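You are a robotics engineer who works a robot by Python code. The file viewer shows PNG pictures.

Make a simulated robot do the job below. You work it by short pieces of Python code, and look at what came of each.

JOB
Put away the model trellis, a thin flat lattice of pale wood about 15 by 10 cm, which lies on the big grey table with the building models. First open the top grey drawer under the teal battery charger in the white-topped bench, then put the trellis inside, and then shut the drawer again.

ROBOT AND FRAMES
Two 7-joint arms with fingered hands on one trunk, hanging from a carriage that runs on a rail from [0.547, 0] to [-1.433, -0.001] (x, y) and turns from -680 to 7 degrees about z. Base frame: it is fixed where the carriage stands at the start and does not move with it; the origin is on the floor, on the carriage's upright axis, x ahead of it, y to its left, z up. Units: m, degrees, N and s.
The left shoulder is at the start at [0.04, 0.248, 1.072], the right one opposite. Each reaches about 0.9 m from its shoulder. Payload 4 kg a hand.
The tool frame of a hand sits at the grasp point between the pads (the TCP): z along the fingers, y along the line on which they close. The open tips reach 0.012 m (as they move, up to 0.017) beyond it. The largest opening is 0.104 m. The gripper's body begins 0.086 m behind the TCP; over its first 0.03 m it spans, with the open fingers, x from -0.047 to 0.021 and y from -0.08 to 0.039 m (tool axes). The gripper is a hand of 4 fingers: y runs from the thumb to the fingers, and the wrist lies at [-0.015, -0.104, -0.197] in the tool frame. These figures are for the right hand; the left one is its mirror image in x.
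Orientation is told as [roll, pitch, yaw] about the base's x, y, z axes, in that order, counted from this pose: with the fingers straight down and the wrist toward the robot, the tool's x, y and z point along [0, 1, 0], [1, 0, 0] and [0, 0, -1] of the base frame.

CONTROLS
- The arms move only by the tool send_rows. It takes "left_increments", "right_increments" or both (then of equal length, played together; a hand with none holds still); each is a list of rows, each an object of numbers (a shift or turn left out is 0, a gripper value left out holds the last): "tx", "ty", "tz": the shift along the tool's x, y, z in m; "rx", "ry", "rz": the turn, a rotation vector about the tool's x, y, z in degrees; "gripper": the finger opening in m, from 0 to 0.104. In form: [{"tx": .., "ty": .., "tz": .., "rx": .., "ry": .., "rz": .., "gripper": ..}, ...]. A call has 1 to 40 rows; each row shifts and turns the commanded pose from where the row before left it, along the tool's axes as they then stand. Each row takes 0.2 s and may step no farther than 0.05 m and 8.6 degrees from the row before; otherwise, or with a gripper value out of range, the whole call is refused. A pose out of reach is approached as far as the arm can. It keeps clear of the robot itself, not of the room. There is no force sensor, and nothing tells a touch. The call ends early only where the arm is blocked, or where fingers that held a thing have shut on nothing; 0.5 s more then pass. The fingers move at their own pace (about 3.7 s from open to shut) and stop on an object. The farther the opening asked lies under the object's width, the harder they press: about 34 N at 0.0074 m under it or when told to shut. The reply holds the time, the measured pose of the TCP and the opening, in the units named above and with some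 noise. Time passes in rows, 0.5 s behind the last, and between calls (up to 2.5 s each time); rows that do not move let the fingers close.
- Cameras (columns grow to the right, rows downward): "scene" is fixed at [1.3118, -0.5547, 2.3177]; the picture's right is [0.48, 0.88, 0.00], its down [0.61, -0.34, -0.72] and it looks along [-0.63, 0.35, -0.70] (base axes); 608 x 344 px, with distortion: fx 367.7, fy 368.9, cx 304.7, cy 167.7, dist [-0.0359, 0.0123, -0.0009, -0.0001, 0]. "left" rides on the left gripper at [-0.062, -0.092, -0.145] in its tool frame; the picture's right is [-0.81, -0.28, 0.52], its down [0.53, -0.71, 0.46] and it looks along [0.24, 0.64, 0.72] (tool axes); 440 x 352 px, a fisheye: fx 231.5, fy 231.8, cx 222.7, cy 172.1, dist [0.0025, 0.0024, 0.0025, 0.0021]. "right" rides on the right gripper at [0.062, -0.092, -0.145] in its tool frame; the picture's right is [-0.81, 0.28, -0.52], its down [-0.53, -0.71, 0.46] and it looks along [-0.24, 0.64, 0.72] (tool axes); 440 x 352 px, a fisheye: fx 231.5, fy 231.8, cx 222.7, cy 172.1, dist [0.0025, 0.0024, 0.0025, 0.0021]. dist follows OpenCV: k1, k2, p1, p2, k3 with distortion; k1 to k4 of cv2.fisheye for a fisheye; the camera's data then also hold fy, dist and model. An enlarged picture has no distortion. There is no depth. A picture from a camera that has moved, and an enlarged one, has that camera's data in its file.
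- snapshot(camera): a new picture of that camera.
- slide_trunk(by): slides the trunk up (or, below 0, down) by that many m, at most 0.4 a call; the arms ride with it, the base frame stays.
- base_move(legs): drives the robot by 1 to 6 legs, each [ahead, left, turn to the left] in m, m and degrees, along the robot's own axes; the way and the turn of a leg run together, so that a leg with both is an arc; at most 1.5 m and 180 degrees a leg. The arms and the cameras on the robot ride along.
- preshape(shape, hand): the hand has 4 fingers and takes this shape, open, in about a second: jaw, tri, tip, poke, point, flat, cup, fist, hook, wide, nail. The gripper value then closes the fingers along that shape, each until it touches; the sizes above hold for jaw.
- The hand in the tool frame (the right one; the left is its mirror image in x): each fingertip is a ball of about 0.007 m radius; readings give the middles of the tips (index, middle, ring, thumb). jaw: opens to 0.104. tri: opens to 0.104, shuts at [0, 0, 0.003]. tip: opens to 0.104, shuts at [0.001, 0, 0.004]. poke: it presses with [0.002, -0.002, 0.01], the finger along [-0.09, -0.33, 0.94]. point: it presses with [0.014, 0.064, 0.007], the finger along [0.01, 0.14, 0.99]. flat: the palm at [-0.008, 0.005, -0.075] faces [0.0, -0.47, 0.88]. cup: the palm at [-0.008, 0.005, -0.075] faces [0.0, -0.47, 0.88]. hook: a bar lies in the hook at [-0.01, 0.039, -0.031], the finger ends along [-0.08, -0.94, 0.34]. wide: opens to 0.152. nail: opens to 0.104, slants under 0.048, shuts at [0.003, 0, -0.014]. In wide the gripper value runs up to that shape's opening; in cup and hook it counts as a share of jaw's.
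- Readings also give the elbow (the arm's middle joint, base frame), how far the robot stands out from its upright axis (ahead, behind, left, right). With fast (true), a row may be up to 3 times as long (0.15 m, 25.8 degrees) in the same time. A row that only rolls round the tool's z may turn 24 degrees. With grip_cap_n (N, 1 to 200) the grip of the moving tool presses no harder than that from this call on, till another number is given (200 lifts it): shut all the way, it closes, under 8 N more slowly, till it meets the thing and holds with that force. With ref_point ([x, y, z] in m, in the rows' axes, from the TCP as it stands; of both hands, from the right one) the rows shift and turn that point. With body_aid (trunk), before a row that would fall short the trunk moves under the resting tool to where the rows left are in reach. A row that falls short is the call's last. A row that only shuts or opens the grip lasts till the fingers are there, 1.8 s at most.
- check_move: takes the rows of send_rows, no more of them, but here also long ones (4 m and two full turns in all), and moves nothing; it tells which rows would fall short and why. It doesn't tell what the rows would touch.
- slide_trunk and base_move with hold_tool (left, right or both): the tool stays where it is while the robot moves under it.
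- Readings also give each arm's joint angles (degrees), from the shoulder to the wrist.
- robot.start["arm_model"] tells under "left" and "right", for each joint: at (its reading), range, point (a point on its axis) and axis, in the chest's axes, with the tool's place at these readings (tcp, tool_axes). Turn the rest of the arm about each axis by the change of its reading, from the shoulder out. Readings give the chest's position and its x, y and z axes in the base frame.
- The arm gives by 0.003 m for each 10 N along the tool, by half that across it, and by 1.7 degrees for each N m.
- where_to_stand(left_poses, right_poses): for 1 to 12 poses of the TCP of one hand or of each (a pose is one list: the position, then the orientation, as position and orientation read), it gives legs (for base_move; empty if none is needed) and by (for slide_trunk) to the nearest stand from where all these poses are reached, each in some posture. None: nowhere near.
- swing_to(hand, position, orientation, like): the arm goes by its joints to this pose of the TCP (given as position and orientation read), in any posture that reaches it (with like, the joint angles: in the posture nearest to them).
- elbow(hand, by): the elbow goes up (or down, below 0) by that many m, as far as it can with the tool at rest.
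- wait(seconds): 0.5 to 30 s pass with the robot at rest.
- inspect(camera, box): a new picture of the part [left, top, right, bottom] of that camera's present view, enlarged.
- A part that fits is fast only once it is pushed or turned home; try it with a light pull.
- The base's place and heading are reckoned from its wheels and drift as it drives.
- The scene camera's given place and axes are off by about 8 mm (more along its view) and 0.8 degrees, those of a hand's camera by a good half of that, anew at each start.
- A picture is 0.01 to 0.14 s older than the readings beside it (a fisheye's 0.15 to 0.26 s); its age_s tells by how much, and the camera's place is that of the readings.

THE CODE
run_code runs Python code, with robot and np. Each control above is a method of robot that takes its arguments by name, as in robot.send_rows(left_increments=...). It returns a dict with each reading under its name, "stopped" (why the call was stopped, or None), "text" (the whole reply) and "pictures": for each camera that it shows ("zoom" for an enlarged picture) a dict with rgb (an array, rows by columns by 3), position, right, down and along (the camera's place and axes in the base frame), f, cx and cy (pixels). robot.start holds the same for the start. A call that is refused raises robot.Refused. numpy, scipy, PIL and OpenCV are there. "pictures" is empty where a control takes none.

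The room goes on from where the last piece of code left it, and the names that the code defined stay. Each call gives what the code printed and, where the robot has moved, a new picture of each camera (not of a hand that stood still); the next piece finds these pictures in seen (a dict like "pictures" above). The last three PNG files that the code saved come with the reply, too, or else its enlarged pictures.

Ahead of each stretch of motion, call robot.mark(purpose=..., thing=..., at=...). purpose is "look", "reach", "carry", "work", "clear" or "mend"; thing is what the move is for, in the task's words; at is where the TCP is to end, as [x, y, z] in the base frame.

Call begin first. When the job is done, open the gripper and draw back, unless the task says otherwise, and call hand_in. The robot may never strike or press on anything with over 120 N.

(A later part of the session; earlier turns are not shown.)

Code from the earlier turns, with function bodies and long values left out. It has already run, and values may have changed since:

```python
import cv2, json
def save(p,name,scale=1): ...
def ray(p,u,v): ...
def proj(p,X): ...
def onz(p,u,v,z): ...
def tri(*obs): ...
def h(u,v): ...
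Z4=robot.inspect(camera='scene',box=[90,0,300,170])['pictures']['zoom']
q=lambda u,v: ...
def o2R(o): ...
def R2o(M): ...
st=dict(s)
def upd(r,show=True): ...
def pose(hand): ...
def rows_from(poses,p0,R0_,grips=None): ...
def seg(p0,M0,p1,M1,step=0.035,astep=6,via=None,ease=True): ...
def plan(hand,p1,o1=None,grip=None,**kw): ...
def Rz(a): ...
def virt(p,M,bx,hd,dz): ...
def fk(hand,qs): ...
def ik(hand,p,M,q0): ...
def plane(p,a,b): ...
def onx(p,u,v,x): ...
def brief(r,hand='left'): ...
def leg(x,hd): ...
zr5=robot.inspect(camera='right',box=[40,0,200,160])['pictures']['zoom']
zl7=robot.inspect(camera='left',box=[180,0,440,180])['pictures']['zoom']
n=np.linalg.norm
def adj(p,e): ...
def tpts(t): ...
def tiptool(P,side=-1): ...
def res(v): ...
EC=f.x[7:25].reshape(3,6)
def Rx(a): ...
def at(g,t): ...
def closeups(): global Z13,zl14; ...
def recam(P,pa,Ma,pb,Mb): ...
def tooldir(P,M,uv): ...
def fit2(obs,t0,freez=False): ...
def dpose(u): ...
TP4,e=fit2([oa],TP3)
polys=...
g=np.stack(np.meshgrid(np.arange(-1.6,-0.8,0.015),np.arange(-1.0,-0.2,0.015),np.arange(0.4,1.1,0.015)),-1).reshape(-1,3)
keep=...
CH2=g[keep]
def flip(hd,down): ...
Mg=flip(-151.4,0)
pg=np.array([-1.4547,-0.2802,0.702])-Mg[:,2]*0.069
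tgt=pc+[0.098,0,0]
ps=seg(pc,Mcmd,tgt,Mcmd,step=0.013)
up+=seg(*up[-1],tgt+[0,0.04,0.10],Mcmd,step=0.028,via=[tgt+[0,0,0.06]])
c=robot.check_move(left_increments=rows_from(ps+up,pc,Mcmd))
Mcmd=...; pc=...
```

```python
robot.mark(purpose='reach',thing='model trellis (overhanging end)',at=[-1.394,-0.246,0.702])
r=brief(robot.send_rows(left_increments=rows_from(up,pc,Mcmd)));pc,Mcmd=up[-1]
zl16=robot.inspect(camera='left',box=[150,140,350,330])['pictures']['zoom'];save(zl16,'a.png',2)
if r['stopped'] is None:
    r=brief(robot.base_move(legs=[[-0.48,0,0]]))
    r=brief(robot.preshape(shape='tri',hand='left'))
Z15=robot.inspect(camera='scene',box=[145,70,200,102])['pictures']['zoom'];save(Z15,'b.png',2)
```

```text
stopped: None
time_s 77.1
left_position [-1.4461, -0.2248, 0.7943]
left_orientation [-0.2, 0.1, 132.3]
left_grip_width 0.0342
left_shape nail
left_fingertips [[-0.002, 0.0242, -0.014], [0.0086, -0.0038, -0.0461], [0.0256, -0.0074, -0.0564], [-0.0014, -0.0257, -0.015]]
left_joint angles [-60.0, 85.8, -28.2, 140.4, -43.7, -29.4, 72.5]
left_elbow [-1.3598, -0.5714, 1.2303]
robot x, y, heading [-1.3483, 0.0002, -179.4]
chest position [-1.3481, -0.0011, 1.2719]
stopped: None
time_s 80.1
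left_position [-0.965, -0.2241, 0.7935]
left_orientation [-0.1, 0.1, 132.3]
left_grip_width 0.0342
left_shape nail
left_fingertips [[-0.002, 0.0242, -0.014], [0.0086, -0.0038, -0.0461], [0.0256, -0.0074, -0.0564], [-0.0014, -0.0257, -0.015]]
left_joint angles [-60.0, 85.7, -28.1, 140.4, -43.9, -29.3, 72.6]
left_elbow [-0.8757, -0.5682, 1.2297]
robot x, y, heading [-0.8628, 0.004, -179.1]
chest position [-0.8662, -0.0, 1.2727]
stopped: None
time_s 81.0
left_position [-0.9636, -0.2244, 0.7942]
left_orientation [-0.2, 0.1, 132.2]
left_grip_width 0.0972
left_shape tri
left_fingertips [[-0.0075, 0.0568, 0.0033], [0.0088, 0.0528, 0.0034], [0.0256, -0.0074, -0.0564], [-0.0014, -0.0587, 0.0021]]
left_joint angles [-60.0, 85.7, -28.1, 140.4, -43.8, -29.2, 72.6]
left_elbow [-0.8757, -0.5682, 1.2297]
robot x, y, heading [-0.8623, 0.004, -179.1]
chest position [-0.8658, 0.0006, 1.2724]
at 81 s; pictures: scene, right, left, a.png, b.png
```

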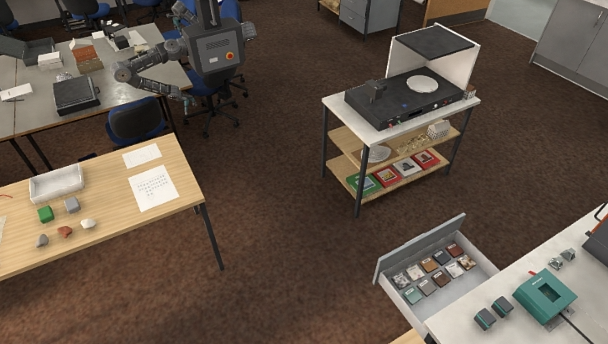

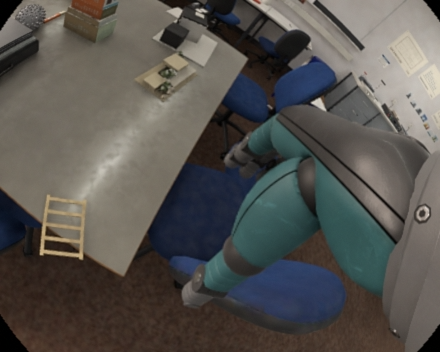

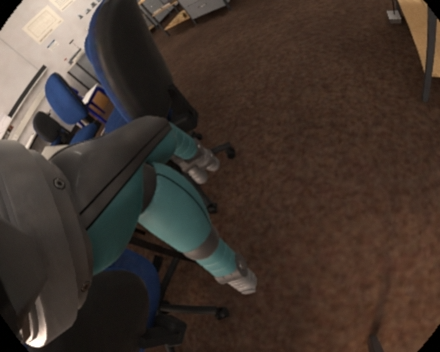

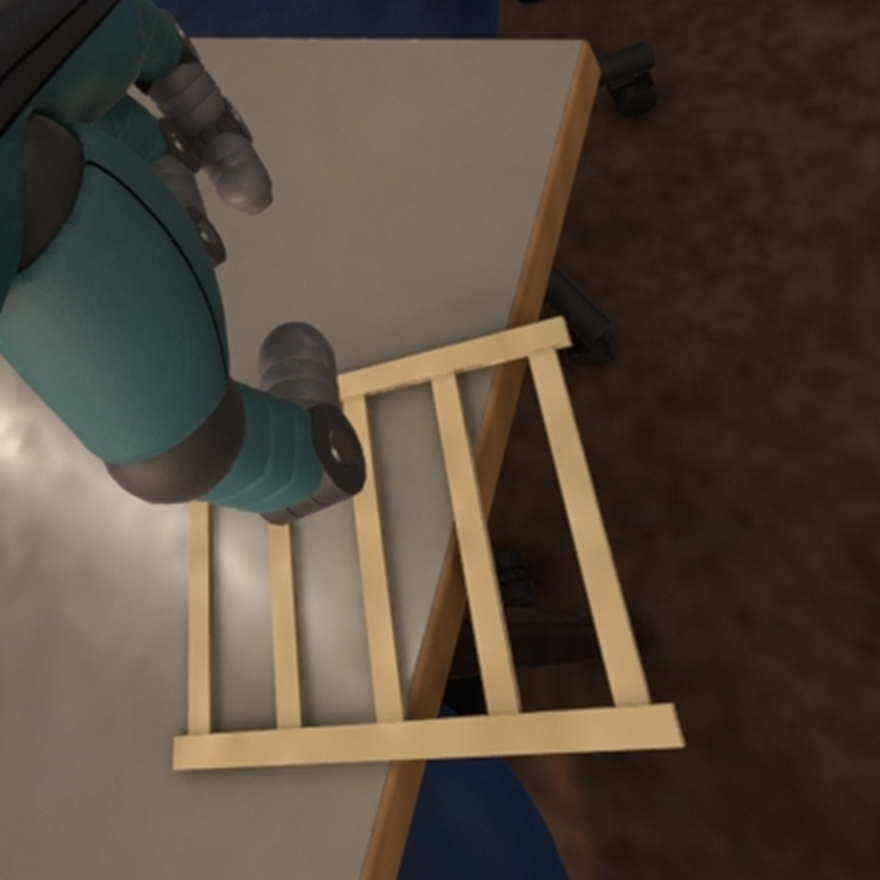

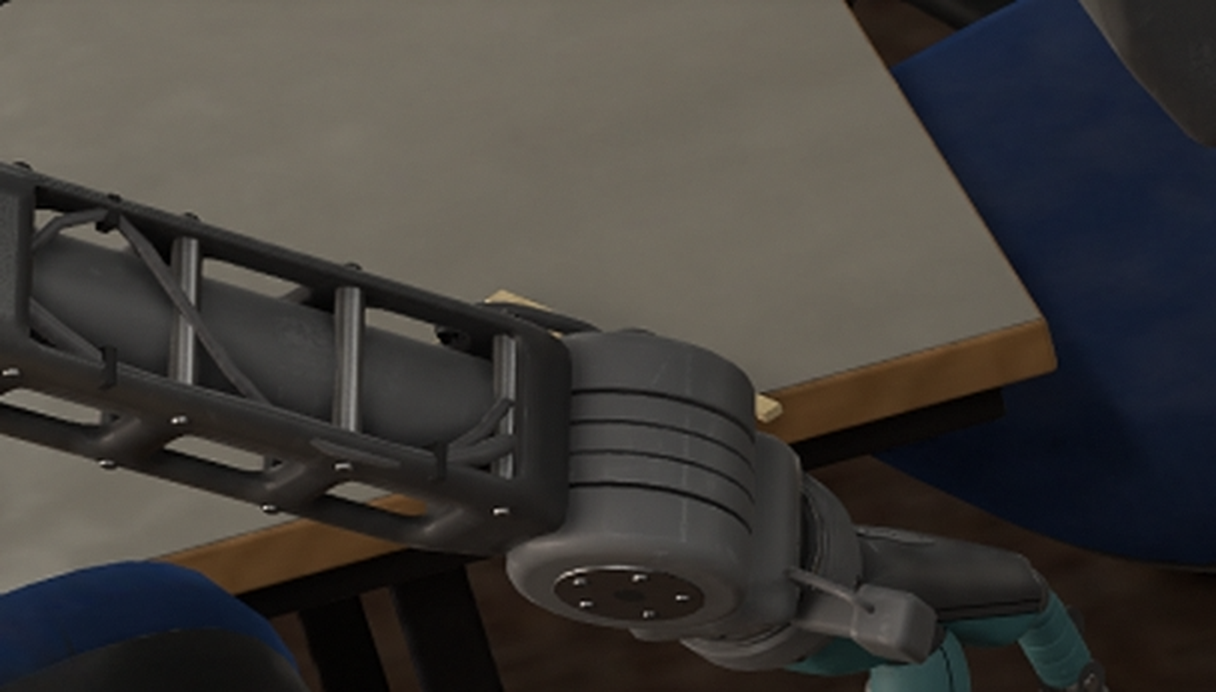

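```python
import warnings;warnings.filterwarnings('ignore')
from scipy.spatial import cKDTree
TP5,e=fit2([(adj(zl16,EC[0]),{'C':(562,315),'Ci':(570,340),'Di':(673,703),'D':(685,744),'A':(172,770),'Ai':(173,737)})],TP4,True);print(TP5,e)
zr16=robot.inspect(camera='right',box=[25,186,105,266])['pictures']['zoom'];save(zr16,'a.png',2)
tree=cKDTree(CH2[CH2[:,2]<0.92])
def body(qq,bx=None,h0=None,cz=None):
    if bx is None: bx=st['chest position'][0];h0=np.degrees(np.arctan2(st['chest axes'][0][1],st['chest axes'][0][0]));cz=st['chest position'][2]
    a,B,P=fk('left',qq);o=[]
    for u in np.linspace(0,1,8):o.append((P[3]+(P[5]-P[3])*u,0.06))
    for t,rr in [((0.01,-0.05,-0.12),0.045),((0.01,0,-0.08),0.045),((0,0.06,-0.03),0.025),((0,0.058,0),0.018),((0,-0.058,0),0.015),((-0.062,-0.095,-0.15),0.03)]:o.append((a+B@np.array(t),rr))
    return np.array([Rz(h0)@x+[bx,0,cz] for x,_ in o]),np.array([rr for _,rr in o]),Rz(h0)@a+[bx,0,cz]
def boxd(X,lo,hi): return n(np.maximum(0,np.maximum(np.array(lo)-X,X-np.array(hi))),axis=1)
def clr(qq):
    X,rr,t=body(qq);return t,round(float((tree.query(X)[0]-rr).min()),3),round(float((boxd(X,[-3,-2,0.6],[-1.42,-0.09,0.7])-rr).min()),3),round(float((boxd(X,[-0.92,-2,0.6],[-0.15,-0.38,0.76])-rr).min()),3)
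Mg=flip(TP5[3],3);ppre=TP5[:3]-Rz(TP5[3])@[0.069+0.075,0,0]+[0,0,0.012];print(ppre,R2o(Mg))
qc=np.array(st['left_joint angles']);cands=[]
for seed in ([-1,-5,-5,70,-64,-36,-108],[-1,-5,-5,70,116,36,72]):
    a,B=virt(ppre,Mg,-0.866,-179.3,1.2724);qt,e=ik('left',a,B,np.array(seed,float));print(qt.round(),e);cands.append(qt)
    for u in np.linspace(0,1,9):print('  ',*clr(qc+(qt-qc)*u))
rows=plan('left',ppre,Mg,grip=0.04,step=0.04,astep=7.5)
print(len(rows),robot.check_move(left_increments=rows)['text'])
p,M=pose('left');qq=qc
for x,Y in seg(p,M,ppre,Mg,step=0.04,astep=7.5):
    a,B=virt(x,Y,-0.866,-179.3,1.2724);qq,e=ik('left',a,B,qq);print(qq.round(),round(e,2),*clr(qq))
```

```text
[  -1.4535   -0.2789    0.7028 -151.455     0.0751    0.053     0.0081] 0.6828364821143964
[-1.327  -0.2101  0.7148] [-0.    87.    28.545]
[ -16.  -11.  -11.   87.  -62.  -42. -112.] 0.0008603455691584513
   [-0.9638 -0.2244  0.7943] 0.076 0.409 0.103
   [-1.0412 -0.2589  0.7686] 0.048 0.335 0.1
   [-1.1076 -0.2953  0.7562] 0.029 0.269 0.086
   [-1.1596 -0.3267  0.751 ] 0.013 0.216 0.07
   [-1.1987 -0.3458  0.7467] 0.0 0.176 0.085
   [-1.23   -0.347   0.7399] 0.009 0.147 0.108
   [-1.2592 -0.3264  0.7298] 0.039 0.125 0.124
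   [-1.2907 -0.2818  0.7196] 0.098 0.103 0.161
   [-1.3258 -0.2122  0.7148] 0.171 0.079 0.215
[-16. -11. -11.  86. 118.  42.  68.] 0.0008581753002581897
   [-0.9638 -0.2244  0.7943] 0.076 0.409 0.103
   [-0.9847 -0.2047  0.7671] 0.048 0.365 0.129
   [-1.0322 -0.1702  0.7627] 0.029 0.311 0.124
   [-1.1059 -0.1442  0.7802] 0.017 0.247 0.113
   [-1.1912 -0.1471  0.8096] 0.022 0.185 0.107
   [-1.2662 -0.1818  0.8308] 0.047 0.138 0.108
   [-1.3141 -0.2285  0.8232] 0.085 0.099 0.124
   [-1.3311 -0.2506  0.7791] 0.106 0.066 0.161
   [-1.3258 -0.2122  0.7148] 0.171 0.079 0.215
22 every row is in reach
left fingertips at the last pose, as now bent (base frame): [[-1.323, -0.219, 0.656], [-1.332, -0.204, 0.655], [-1.29, -0.163, 0.724], [-1.33, -0.214, 0.773]]
[-56.  84. -30. 141. -35. -30.  62.] 0.0 [-0.9715 -0.2245  0.7922] 0.08 0.402 0.102
[-51.  82. -32. 141. -26. -32.  49.] 0.0 [-0.9825 -0.2242  0.7898] 0.081 0.392 0.103
[-44.  79. -36. 141. -16. -35.  37.] 0.0 [-0.9953 -0.2237  0.787 ] 0.084 0.381 0.107
[-38.  76. -39. 141.  -9. -39.  25.] 0.0 [-1.0098 -0.2232  0.7838] 0.089 0.369 0.113
[-32.  72. -42. 140.  -3. -44.  14.] 0.0 [-1.0258 -0.2227  0.7803] 0.089 0.355 0.122
[-26.  68. -44. 139.   1. -50.   5.] 0.0 [-1.0433 -0.2221  0.7765] 0.088 0.339 0.135
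[-21.  64. -47. 138.   3. -57.  -4.] 0.0 [-1.0619 -0.2214  0.7724] 0.082 0.323 0.15
[-16.  59. -49. 135.   3. -62. -11.] 0.0 [-1.0815 -0.2207  0.7681] 0.076 0.306 0.169
[-11.  55. -52. 133.   3. -68. -18.] 0.0 [-1.102  -0.22    0.7637] 0.066 0.288 0.189
[ -7.  51. -54. 129.   1. -72. -25.] 0.0 [-1.1229 -0.2193  0.7591] 0.057 0.269 0.199
[ -3.  48. -57. 126.  -1. -76. -31.] 0.0 [-1.1441 -0.2186  0.7545] 0.047 0.251 0.191
[  0.  45. -59. 122.  -3. -78. -37.] 0.0 [-1.1653 -0.2178  0.7499] 0.041 0.232 0.186
[  4.  42. -62. 118.  -5. -80. -42.] 0.0 [-1.1862 -0.2171  0.7453] 0.034 0.213 0.18
[  7.  39. -64. 114.  -8. -81. -47.] 0.0 [-1.2066 -0.2164  0.7408] 0.029 0.195 0.176
[ 10.  37. -66. 110. -10. -81. -51.] 0.0 [-1.2262 -0.2157  0.7365] 0.027 0.177 0.175
[ 12.  35. -69. 106. -12. -81. -55.] 0.0 [-1.2449 -0.2151  0.7325] 0.026 0.159 0.175
[ 14.  34. -71. 102. -14. -81. -59.] 0.0 [-1.2623 -0.2145  0.7286] 0.027 0.143 0.176
[ 16.  32. -72.  98. -16. -80. -62.] 0.0 [-1.2783 -0.2139  0.7251] 0.028 0.127 0.178
[ 18.  31. -74.  95. -18. -80. -64.] 0.0 [-1.2928 -0.2134  0.722 ] 0.029 0.113 0.179
[ 19.  30. -75.  92. -20. -79. -66.] 0.0 [-1.3056 -0.2129  0.7192] 0.03 0.1 0.182
[ 21.  29. -77.  89. -21. -78. -68.] 0.0 [-1.3166 -0.2126  0.7168] 0.032 0.088 0.184
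[ 22.  28. -78.  87. -22. -77. -70.] 0.0 [-1.3258 -0.2122  0.7148] 0.033 0.079 0.186
at 84 s; pictures: scene, a.png
```

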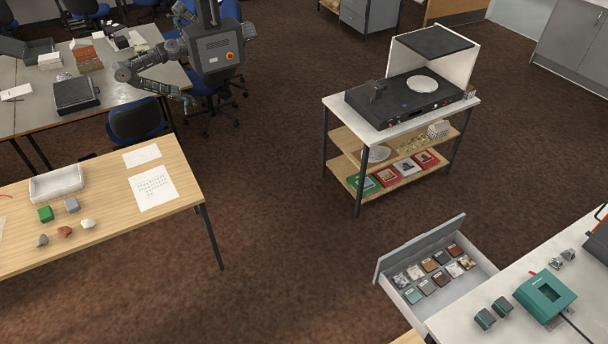

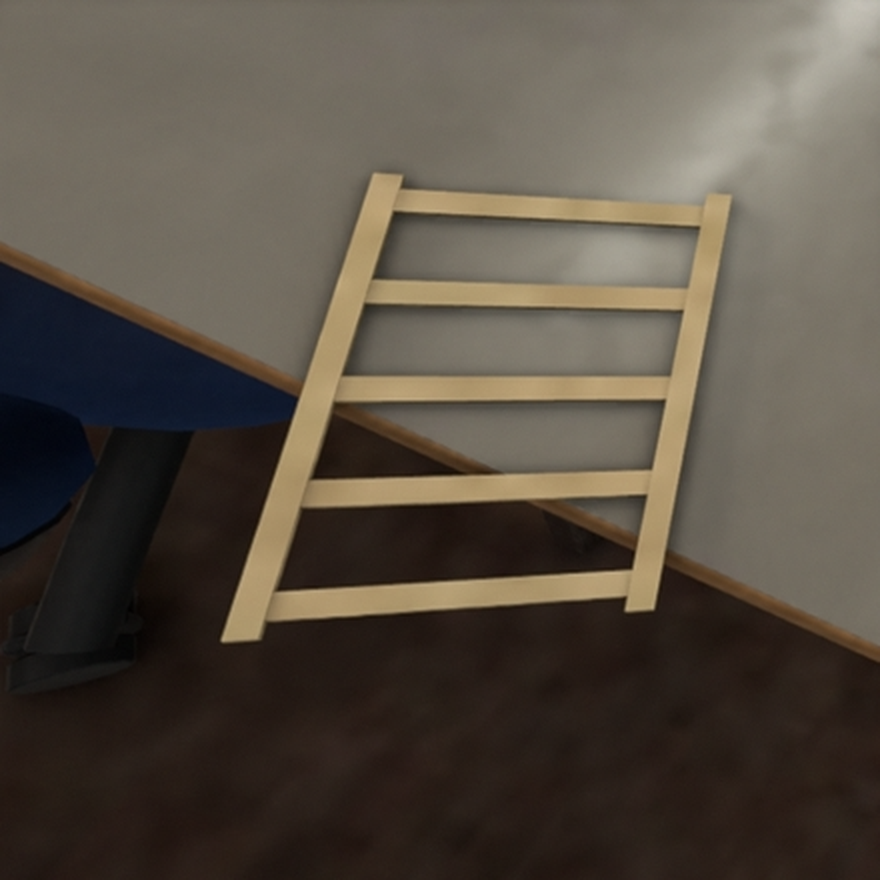

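```python
Mg=flip(TP5[3],0);ppre=TP5[:3]-Rz(TP5[3])@[0.069+0.055,0,0]+[0,0,0.001]
p,M=pose('left')
rows=plan('left',ppre,Mg,grip=0.036,step=0.04,astep=7.5,via=[[-1.12,-0.14,0.80],[-1.26,-0.175,0.72]])
c=robot.check_move(left_increments=rows+[dict(tz=0.06)]);print(len(rows),c['text'])
if 'every row' in c['text']:
    r=brief(robot.send_rows(left_increments=rows+[{}]));print(ppre)
    zl17=robot.inspect(camera='left',box=[130,120,370,340])['pictures']['zoom'];save(zl17,'a.png',2)
    Z16=robot.inspect(camera='scene',box=[145,70,200,102])['pictures']['zoom'];save(Z16,'b.png',2)
    zr17=robot.inspect(camera='right',box=[15,186,125,306])['pictures']['zoom'];save(zr17,'c.png',2)
```

```text
23 every row is in reach
left fingertips at the last pose, as now bent (base frame): [[-1.396, -0.259, 0.646], [-1.405, -0.243, 0.645], [-1.36, -0.201, 0.711], [-1.398, -0.251, 0.763]]
stopped: None
time_s 90.7
left_position [-1.3451, -0.2202, 0.7051]
left_orientation [155.4, 89.8, -176.0]
left_grip_width 0.0359
left_shape tri
left_fingertips [[-0.0093, 0.0249, 0.0042], [0.0092, 0.0248, 0.004], [0.0255, -0.0065, -0.0549], [-0.0008, -0.0255, 0.0031]]
left_joint angles [23.5, 26.8, -79.7, 80.2, -24.3, -74.3, -66.5]
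left_elbow [-1.0267, -0.3665, 0.9963]
robot x, y, heading [-0.8624, 0.004, -179.1]
chest position [-0.8658, 0.0005, 1.2724]
[-1.3446 -0.2196  0.7038]
at 91 s; pictures: scene, left, a.png, b.png, c.png
```

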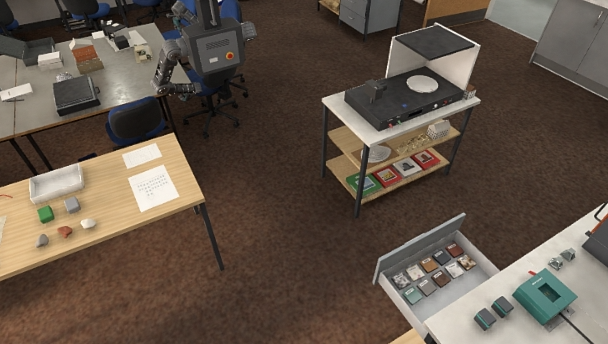

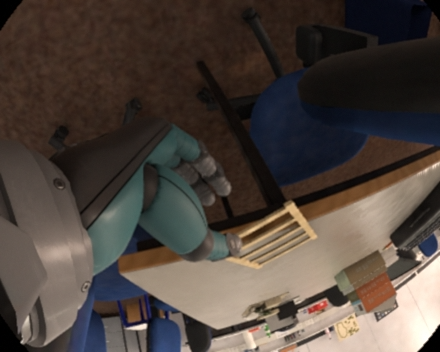

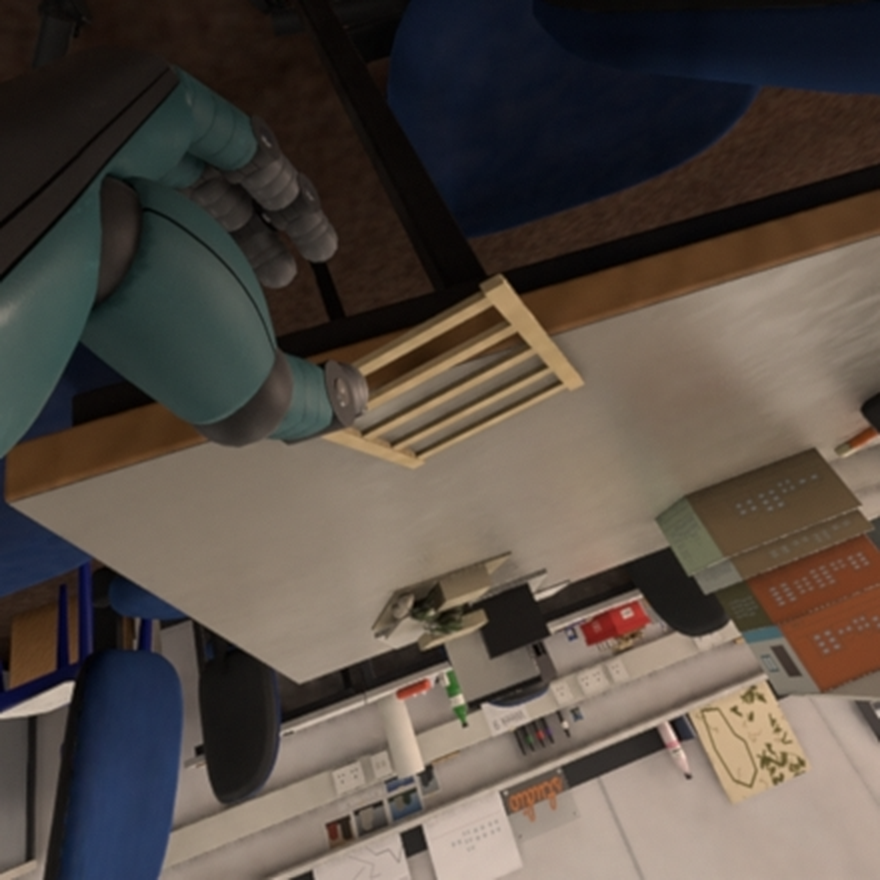

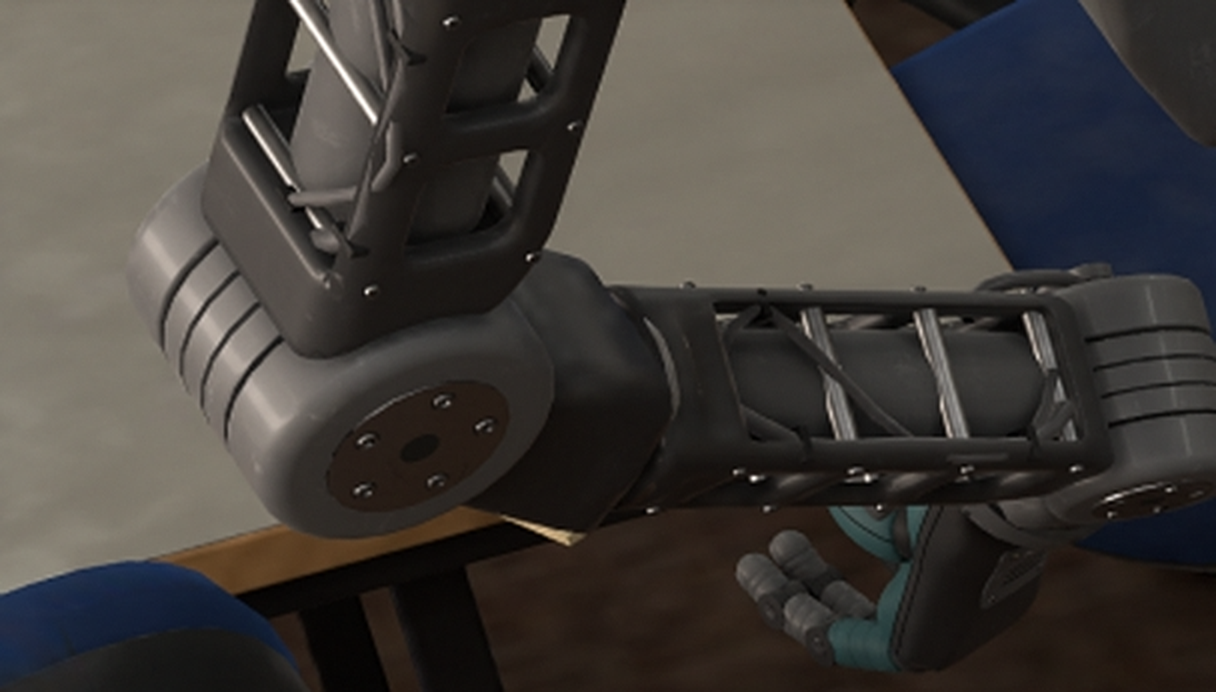

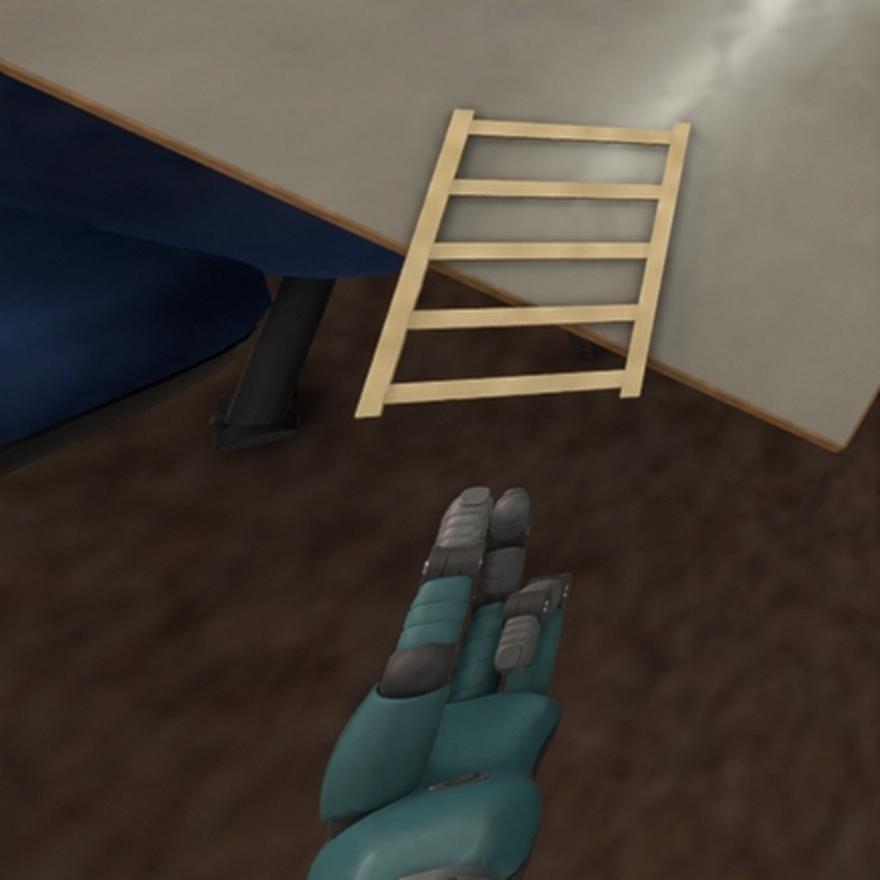

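```python
p,M=pose('left')
zl18=robot.inspect(camera='left',box=[220,185,325,280])['pictures']['zoom'];save(zl18,'a.png',2)
oR=(adj(zr16,EC[1]),{'A':(372,172),'Ai':(404,175),'B':(732,195),'Bi':(706,193),'C':(654,610),'Ci':(624,612),'D':(220,642),'Di':(262,639)})
oL=(adj(zl17,EC[0]),{'A':(584,384),'B':(412,468),'D':(504,280)})
for o in ([oR],[oL],[oR,oL]):
    for fz in (False,True):
        t,e=fit2(o,np.r_[TP5[:2],0.7035,TP5[3:]],fz);sl=t[:3]-Rz(t[3])@[0.066,0,0.002];print(t[:4],round(e,2),M.T@(sl-p))
for t in st['left_fingertips']: print(proj(adj(zr17,EC[1]),p+M@np.array(t))*2+.5,proj(adj(zl17,EC[0]),p+M@np.array(t))*2+.5)
```

```text
[  -1.4528   -0.2795    0.7035 -151.5116] 1.18 [-0.0006  0.0038  0.0569]
[  -1.4526   -0.279     0.7057 -151.4932] 1.51 [-0.0003  0.0016  0.0565]
[  -1.4542   -0.2801    0.7035 -151.9451] 0.63 [-0.001   0.0038  0.0585]
[  -1.4515   -0.2789    0.7048 -151.8364] 0.4 [-0.0012  0.0025  0.0555]
[  -1.4529   -0.2795    0.7035 -151.5633] 1.31 [-0.0007  0.0038  0.057 ]
[  -1.4527   -0.2792    0.7045 -151.542 ] 1.49 [-0.0005  0.0027  0.0567]
[464.6483 511.7969] [314.5892 243.2306]
[514.4839 506.0394] [270.7007 270.9369]
[518.5361 650.384 ] [110.9651 316.155 ]
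[471.4937 508.8086] [337.1821 391.5199]
at 91 s; pictures: a.png
```

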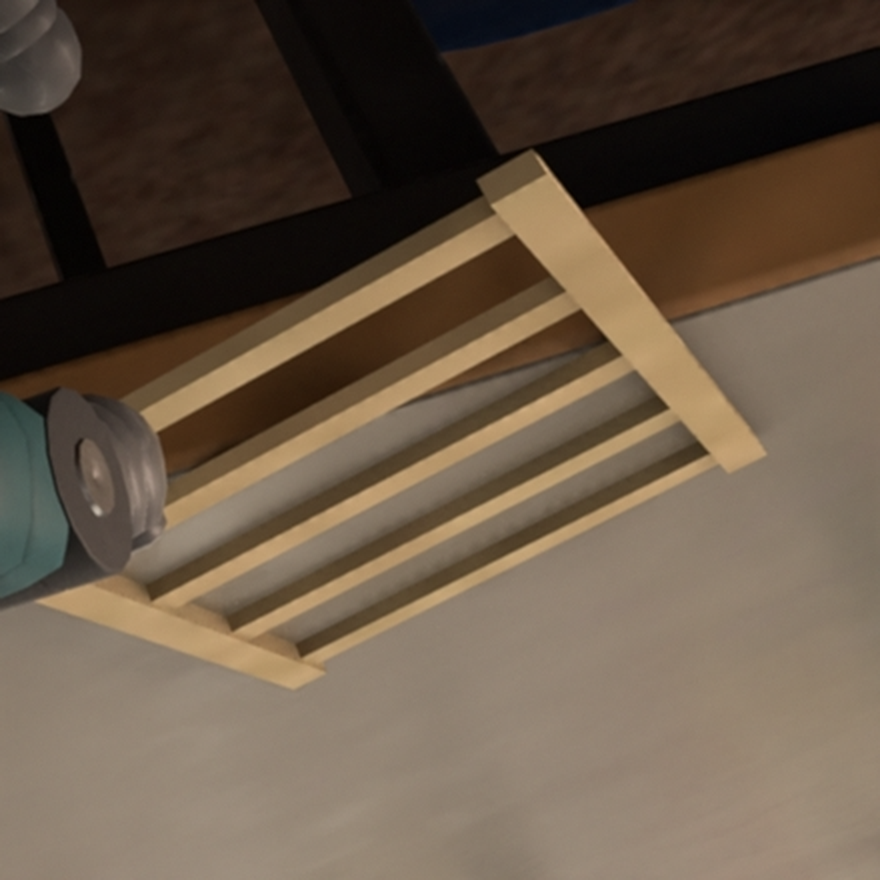

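```python
w=np.array([0.1,0.2,0.24,0.22,0.15,0.09])
rows=[dict(tz=float(0.0547*a),ty=float(0.0026*a),tx=float(-0.0005*a)) for a in w];rows[2]['gripper']=0.02
r=brief(robot.send_rows(left_increments=rows+[dict(gripper=0.0),{},{}],grip_cap_n=7))
zl18=robot.inspect(camera='left',box=[160,140,320,290])['pictures']['zoom'];save(zl18,'a.png',2)
zr17=robot.inspect(camera='right',box=[15,186,125,306])['pictures']['zoom'];save(zr17,'c.png',2)
```

```text
stopped: None
time_s 94.0
left_position [-1.3915, -0.2477, 0.7019]
left_orientation [119.6, 89.8, 148.2]
left_grip_width 0.0006
left_shape tri
left_fingertips [[-0.0095, 0.0059, 0.0046], [0.0089, 0.0074, 0.0039], [0.025, -0.006, -0.063], [-0.0001, -0.0078, 0.0031]]
left_joint angles [26.9, 26.1, -77.7, 73.4, -21.8, -67.5, -68.0]
left_elbow [-1.0441, -0.3674, 1.0048]
robot x, y, heading [-0.8624, 0.004, -179.1]
chest position [-0.8659, 0.0006, 1.2724]
at 94 s; pictures: scene, left, a.png, c.png
```

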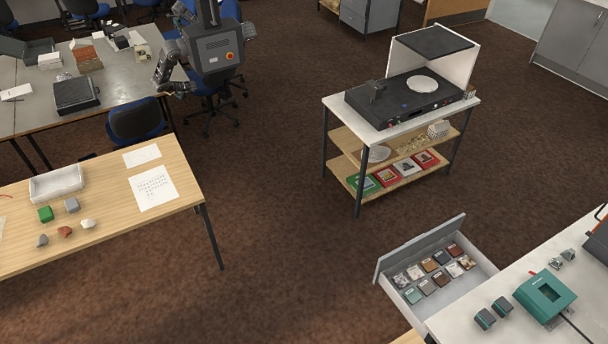

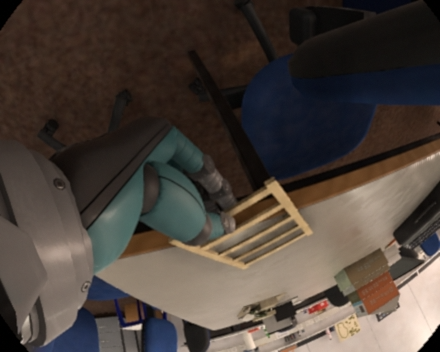

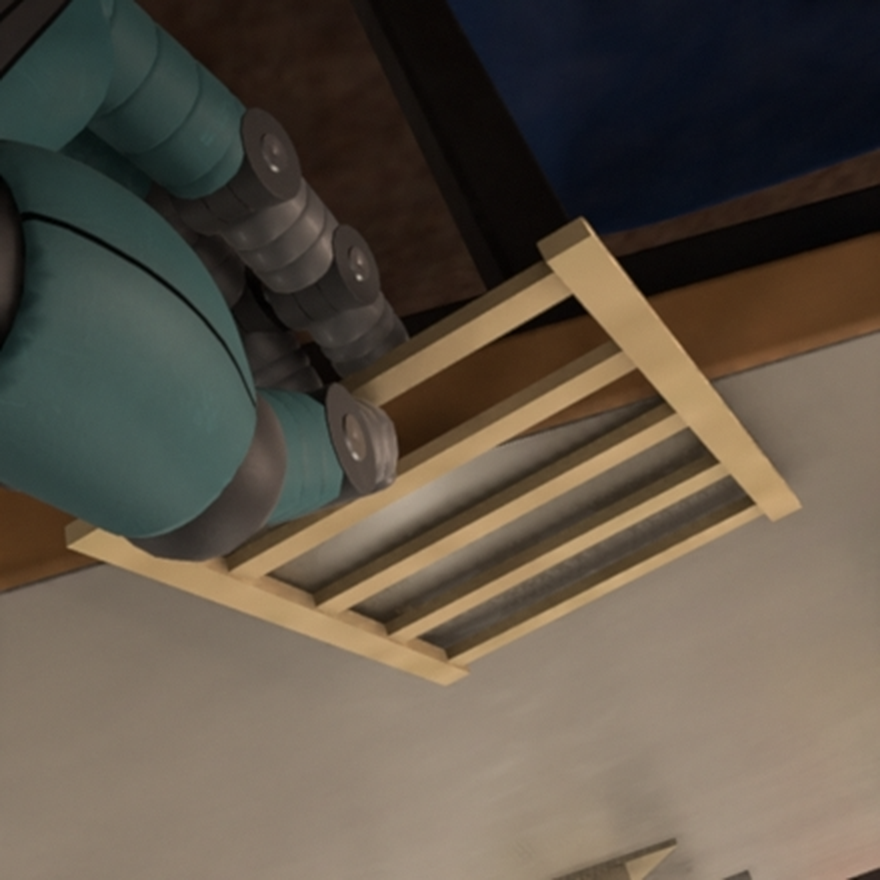

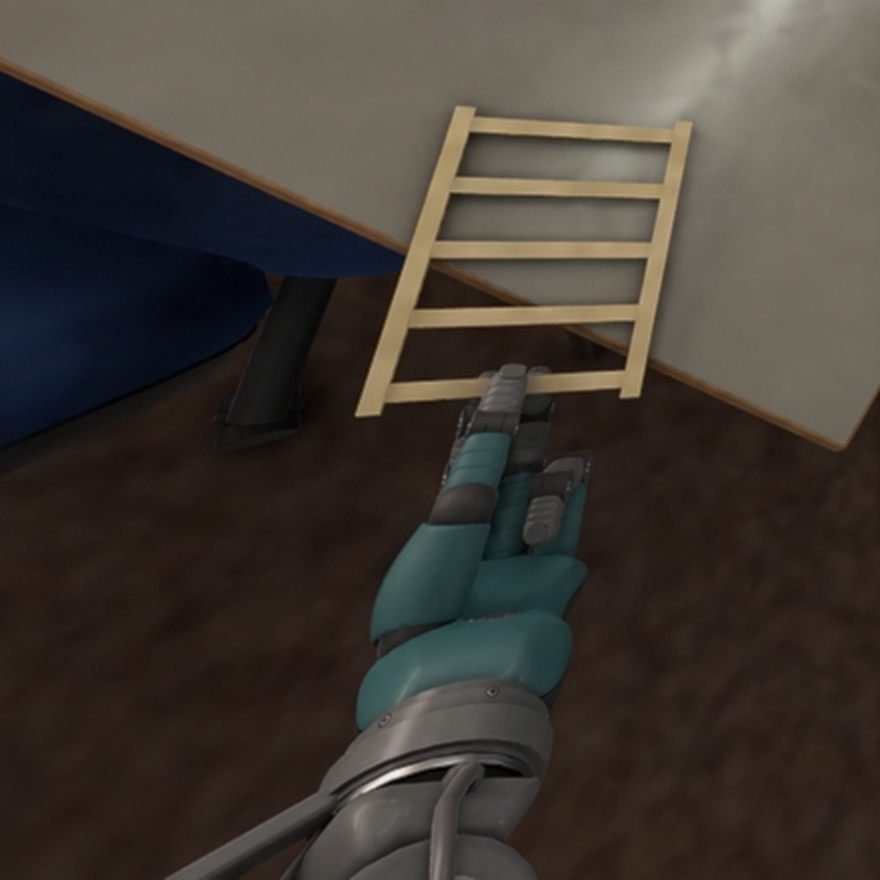

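```python
robot.mark(purpose='carry',thing='model trellis',at=[0.95,0.45,0.645])
r=brief(robot.send_rows(left_increments=[dict(ty=-v) for v in (0.003,0.006,0.008,0.008,0.008,0.005)]))
zl19=robot.inspect(camera='left',box=[160,140,320,290])['pictures']['zoom'];save(zl19,'a.png',2)
zr18=robot.inspect(camera='right',box=[5,186,115,306])['pictures']['zoom'];save(zr18,'c.png',2)
```

```text
stopped: None
time_s 95.7
left_position [-1.3914, -0.247, 0.7385]
left_orientation [119.1, 89.9, 147.7]
left_grip_width 0.0011
left_shape tri
left_fingertips [[-0.0086, 0.0055, 0.0043], [0.0089, 0.0074, 0.0039], [0.0245, -0.0052, -0.0662], [-0.0001, -0.0078, 0.0031]]
left_joint angles [27.4, 30.2, -76.4, 82.6, -19.4, -71.9, -71.8]
left_elbow [-1.0412, -0.3889, 1.0123]
robot x, y, heading [-0.8624, 0.004, -179.1]
chest position [-0.8659, 0.0006, 1.2724]
at 96 s; pictures: scene, left, a.png, c.png
```

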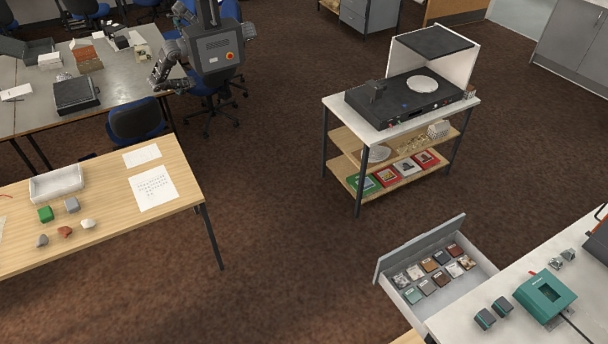

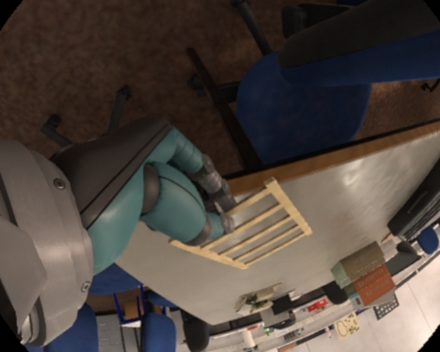

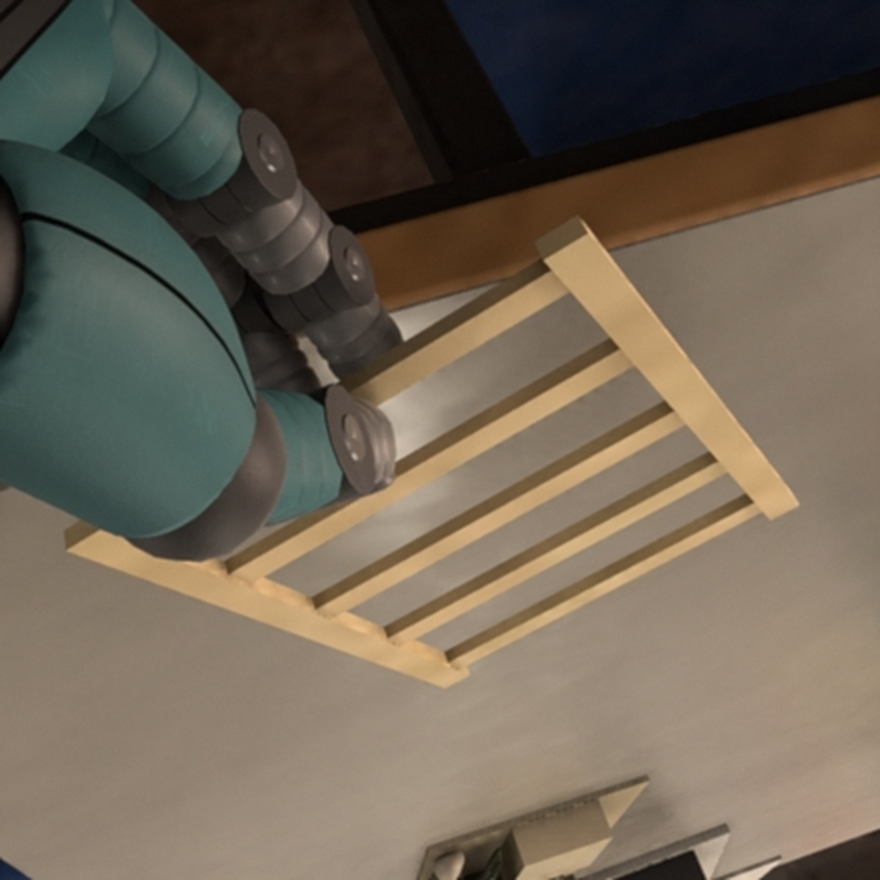

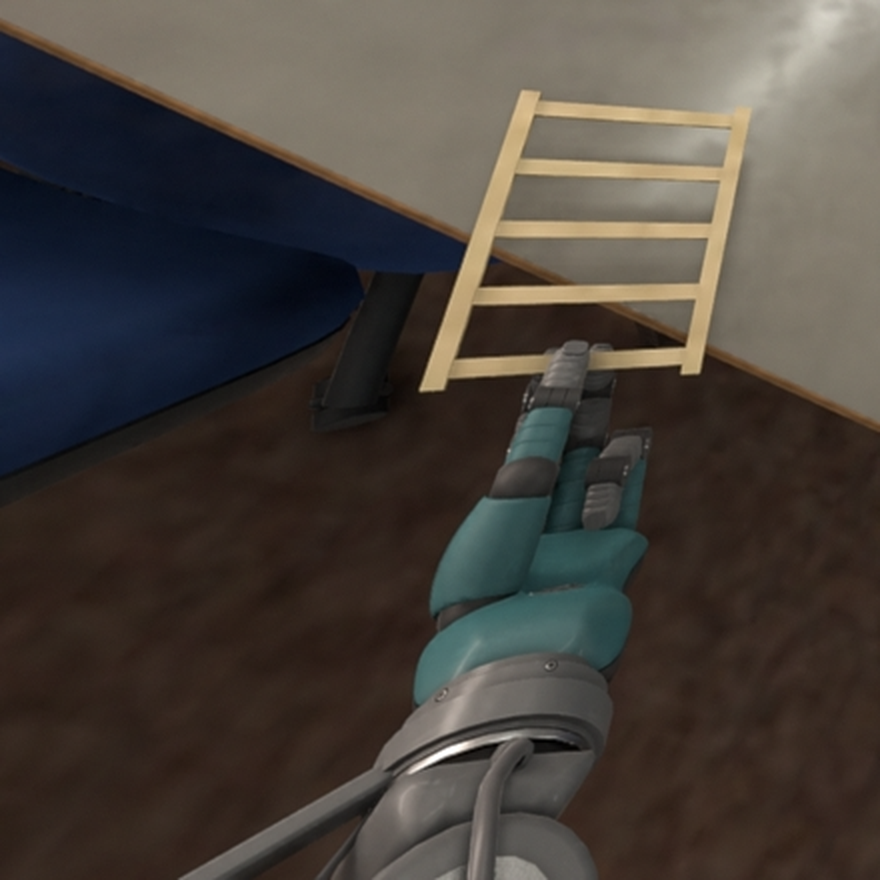

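```python
hb=-179.3
pcar=Rz(hb)@np.array([0.42,0.41,0.98])+[-0.866,0,0];Mcar=flip(hb+55,16)
p,M=pose('left')
ps=seg(p,M,pcar,Mcar,step=0.03,via=[p+[0,0,0.2]])
rows=rows_from(ps,p,M)
def back(X,bx=0.41): return Rz(hb)@(np.array(X)-[bx,0,0])+[-0.866,0,0]
ps2=seg([0.83,0.41,0.98],flip(55,16),[0.945,0.44,0.644],flip(55,16),step=0.04,via=[[0.81,0.42,0.74],[0.93,0.44,0.72]])
print(robot.check_move(left_increments=rows_from(ps+[(back(a),Rz(hb)@B) for a,B in ps2],p,M))['text'])
qq=np.array(st['left_joint angles'])
for x,Y in ps:
    a,B=virt(x,Y,-0.866,hb,1.2724);qq,e=ik('left',a,B,qq);print(qq.round(),round(e,2),*clr(qq))
TRP=np.array([[sx*0.053,-0.003*(sz>0),sz] for sx in(-1,0,1) for sz in (-0.008,0.07,0.144)])
def dclr(qq,bx,h0,cz,xo=0):
    X,rr,t=body(qq,bx,h0,cz);a,B,P=fk('left',qq);T=np.array([Rz(h0)@(a+B@k)+[bx,0,cz] for k in TRP])
    pan=([0.66+xo,0.19,0.58],[0.685+xo,0.76,0.82]);top=([1.0,0.15,0.82],[1.7,2,0.862])
    return t,'elbow',X[0],'panel',round(float((boxd(X,*pan)-rr).min()),3),'top',round(float((boxd(X,*top)-rr).min()),3),'trellis-top',round(float(boxd(T,*top).min()),3),T.min(0)[[0,2]],T.max(0)[0].round(3)
for x,Y in ps2:
    a,B=virt(x,Y,0.41,0,1.2724);qq,e=ik('left',a,B,qq);print(qq.round(),round(e,2),*dclr(qq,0.41,0,1.2724))
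```

```text
every row is in reach
left fingertips at the last pose, as now bent (base frame): [[-1.391, -0.453, 0.638], [-1.405, -0.443, 0.637], [-1.382, -0.381, 0.668], [-1.399, -0.451, 0.652]]
[ 28.  31. -76.  85. -18. -74. -73.] 0.0 [-1.39   -0.2496  0.751 ] 0.051 0.012 0.217
[ 28.  32. -74.  89. -16. -77. -74.] 0.0 [-1.3896 -0.2503  0.7667] 0.053 0.015 0.223
[ 28.  33. -73.  92. -14. -79. -76.] 0.0 [-1.3884 -0.252   0.7854] 0.055 0.025 0.229
[ 29.  35. -72.  96. -11. -83. -77.] 0.0 [-1.3864 -0.2551  0.8067] 0.059 0.043 0.236
[ 29.  36. -70. 101.  -8. -86. -78.] 0.0 [-1.383  -0.2602  0.8298] 0.064 0.064 0.242
[ 30.  38. -68. 105.  -5. -90. -79.] 0.0 [-1.3779 -0.2679  0.8538] 0.07 0.088 0.248
[ 30.  40. -65. 109.  -2. -94. -80.] 0.0 [-1.3708 -0.2786  0.8777] 0.077 0.114 0.254
[ 30.  43. -63. 114.   1. -97. -80.] 0.0 [-1.3618 -0.2922  0.9   ] 0.086 0.138 0.261
[  30.   46.  -60.  118.    5. -100.  -80.] 0.0 [-1.3511 -0.3083  0.9198] 0.096 0.161 0.268
[  29.   49.  -57.  121.    8. -102.  -80.] 0.0 [-1.3393 -0.326   0.9365] 0.108 0.182 0.275
[  29.   52.  -55.  124.   12. -103.  -79.] 0.0 [-1.3271 -0.3444  0.9498] 0.12 0.199 0.284
[  27.   56.  -52.  127.   16. -104.  -78.] 0.0 [-1.3152 -0.3624  0.9601] 0.121 0.215 0.293
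[  26.   59.  -50.  129.   19. -104.  -77.] 0.0 [-1.304  -0.3792  0.9678] 0.112 0.227 0.303
[  25.   63.  -48.  130.   22. -103.  -76.] 0.0 [-1.2941 -0.3942  0.9733] 0.106 0.237 0.314
[  24.   66.  -46.  131.   25. -102.  -75.] 0.0 [-1.2857 -0.4069  0.9773] 0.102 0.246 0.325
[  23.   68.  -45.  132.   27. -101.  -74.] 0.0 [-1.2789 -0.417   0.98  ] 0.098 0.252 0.335
[  22.   68.  -46.  131.   25. -100.  -73.] 0.0 [0.8287 0.4108 0.9616] elbow [0.523  0.54   1.1467] panel 0.124 top 0.168 trellis-top 0.079 [0.7809 0.9248] 0.952
[ 20.  67. -48. 129.  22. -97. -72.] 0.0 [0.8278 0.412  0.937 ] elbow [0.5205 0.5374 1.1394] panel 0.11 top 0.164 trellis-top 0.062 [0.78   0.9002] 0.951
[ 18.  65. -50. 125.  19. -94. -71.] 0.0 [0.8282 0.4137 0.9071] elbow [0.5187 0.5329 1.1291] panel 0.098 top 0.163 trellis-top 0.049 [0.7804 0.8703] 0.951
[ 17.  63. -52. 121.  15. -90. -70.] 0.0 [0.831  0.416  0.8729] elbow [0.5183 0.5259 1.1158] panel 0.088 top 0.158 trellis-top 0.046 [0.7832 0.836 ] 0.954
[ 17.  60. -54. 114.  12. -86. -70.] 0.0 [0.8376 0.419  0.836 ] elbow [0.5203 0.5158 1.1   ] panel 0.078 top 0.141 trellis-top 0.044 [0.7898 0.7992] 0.961
[ 17.  56. -55. 107.  10. -82. -70.] 0.0 [0.8493 0.4227 0.7988] elbow [0.5255 0.5024 1.0828] panel 0.083 top 0.127 trellis-top 0.064 [0.8014 0.762 ] 0.973
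[ 18.  51. -57.  98.   8. -77. -71.] 0.0 [0.8662 0.4269 0.7637] elbow [0.5348 0.4857 1.0658] panel 0.069 top 0.11 trellis-top 0.089 [0.8184 0.7269] 0.989
[ 20.  47. -58.  89.   7. -73. -73.] 0.0 [0.887  0.4313 0.7327] elbow [0.5479 0.4663 1.0508] panel 0.064 top 0.093 trellis-top 0.108 [0.8392 0.6959] 1.01
[ 22.  42. -58.  79.   6. -68. -74.] 0.0 [0.9086 0.4352 0.7062] elbow [0.5633 0.4451 1.0386] panel 0.054 top 0.086 trellis-top 0.123 [0.8607 0.6694] 1.032
[ 25.  37. -59.  69.   5. -64. -75.] 0.0 [0.9271 0.4381 0.6827] elbow [0.5787 0.4231 1.0294] panel 0.05 top 0.089 trellis-top 0.139 [0.8792 0.6459] 1.05
[ 27.  33. -60.  61.   5. -59. -76.] 0.0 [0.9394 0.4396 0.6616] elbow [0.592  0.4019 1.0225] panel 0.044 top 0.081 trellis-top 0.158 [0.8916 0.6248] 1.063
[ 28.  29. -60.  53.   4. -56. -76.] 0.0 [0.945 0.44  0.644] elbow [0.6013 0.384  1.0176] panel 0.039 top 0.077 trellis-top 0.175 [0.8972 0.6072] 1.068
at 96 s; pictures: scene
```

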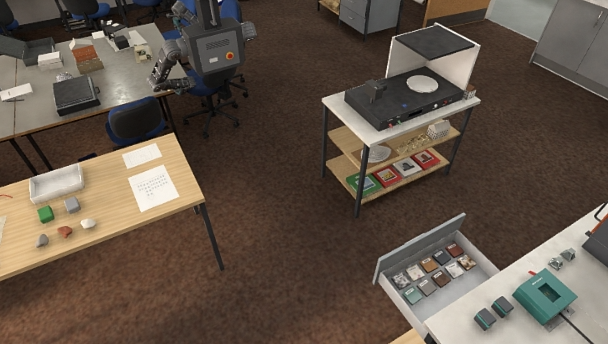

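```python
r=brief(robot.send_rows(left_increments=rows))
if r['stopped'] is None:
    r=brief(robot.base_move(legs=[[-0.80,0,0]]))
zl19=robot.inspect(camera='left',box=[160,140,320,290])['pictures']['zoom'];save(zl19,'a.png',2)
```

```text
stopped: None
time_s 99.4
left_position [-1.2816, -0.4154, 0.9811]
left_orientation [0.3, 73.9, 56.0]
left_grip_width 0.0011
left_shape tri
left_fingertips [[-0.0086, 0.0055, 0.0043], [0.0089, 0.0074, 0.0039], [0.0245, -0.0052, -0.0662], [-0.0001, -0.0078, 0.0031]]
left_joint angles [24.2, 67.6, -45.3, 131.7, 27.0, -101.6, -73.9]
left_elbow [-0.975, -0.5423, 1.1491]
robot x, y, heading [-0.8624, 0.004, -179.1]
chest position [-0.866, 0.0007, 1.2729]
stopped: None
time_s 103.9
left_position [-0.487, -0.4154, 0.9807]
left_orientation [0.0, 73.8, 55.8]
left_grip_width 0.0002
left_shape tri
left_fingertips [[-0.0086, 0.0055, 0.0043], [0.0089, 0.0074, 0.0039], [0.0252, -0.0039, -0.0662], [-0.0001, -0.0078, 0.0031]]
left_joint angles [24.2, 67.7, -45.3, 131.8, 27.0, -101.7, -73.9]
left_elbow [-0.1835, -0.5427, 1.1518]
robot x, y, heading [-0.0692, -0.0003, -178.8]
chest position [-0.0697, 0.0004, 1.2722]
at 104 s; pictures: scene, right, left, a.png
```

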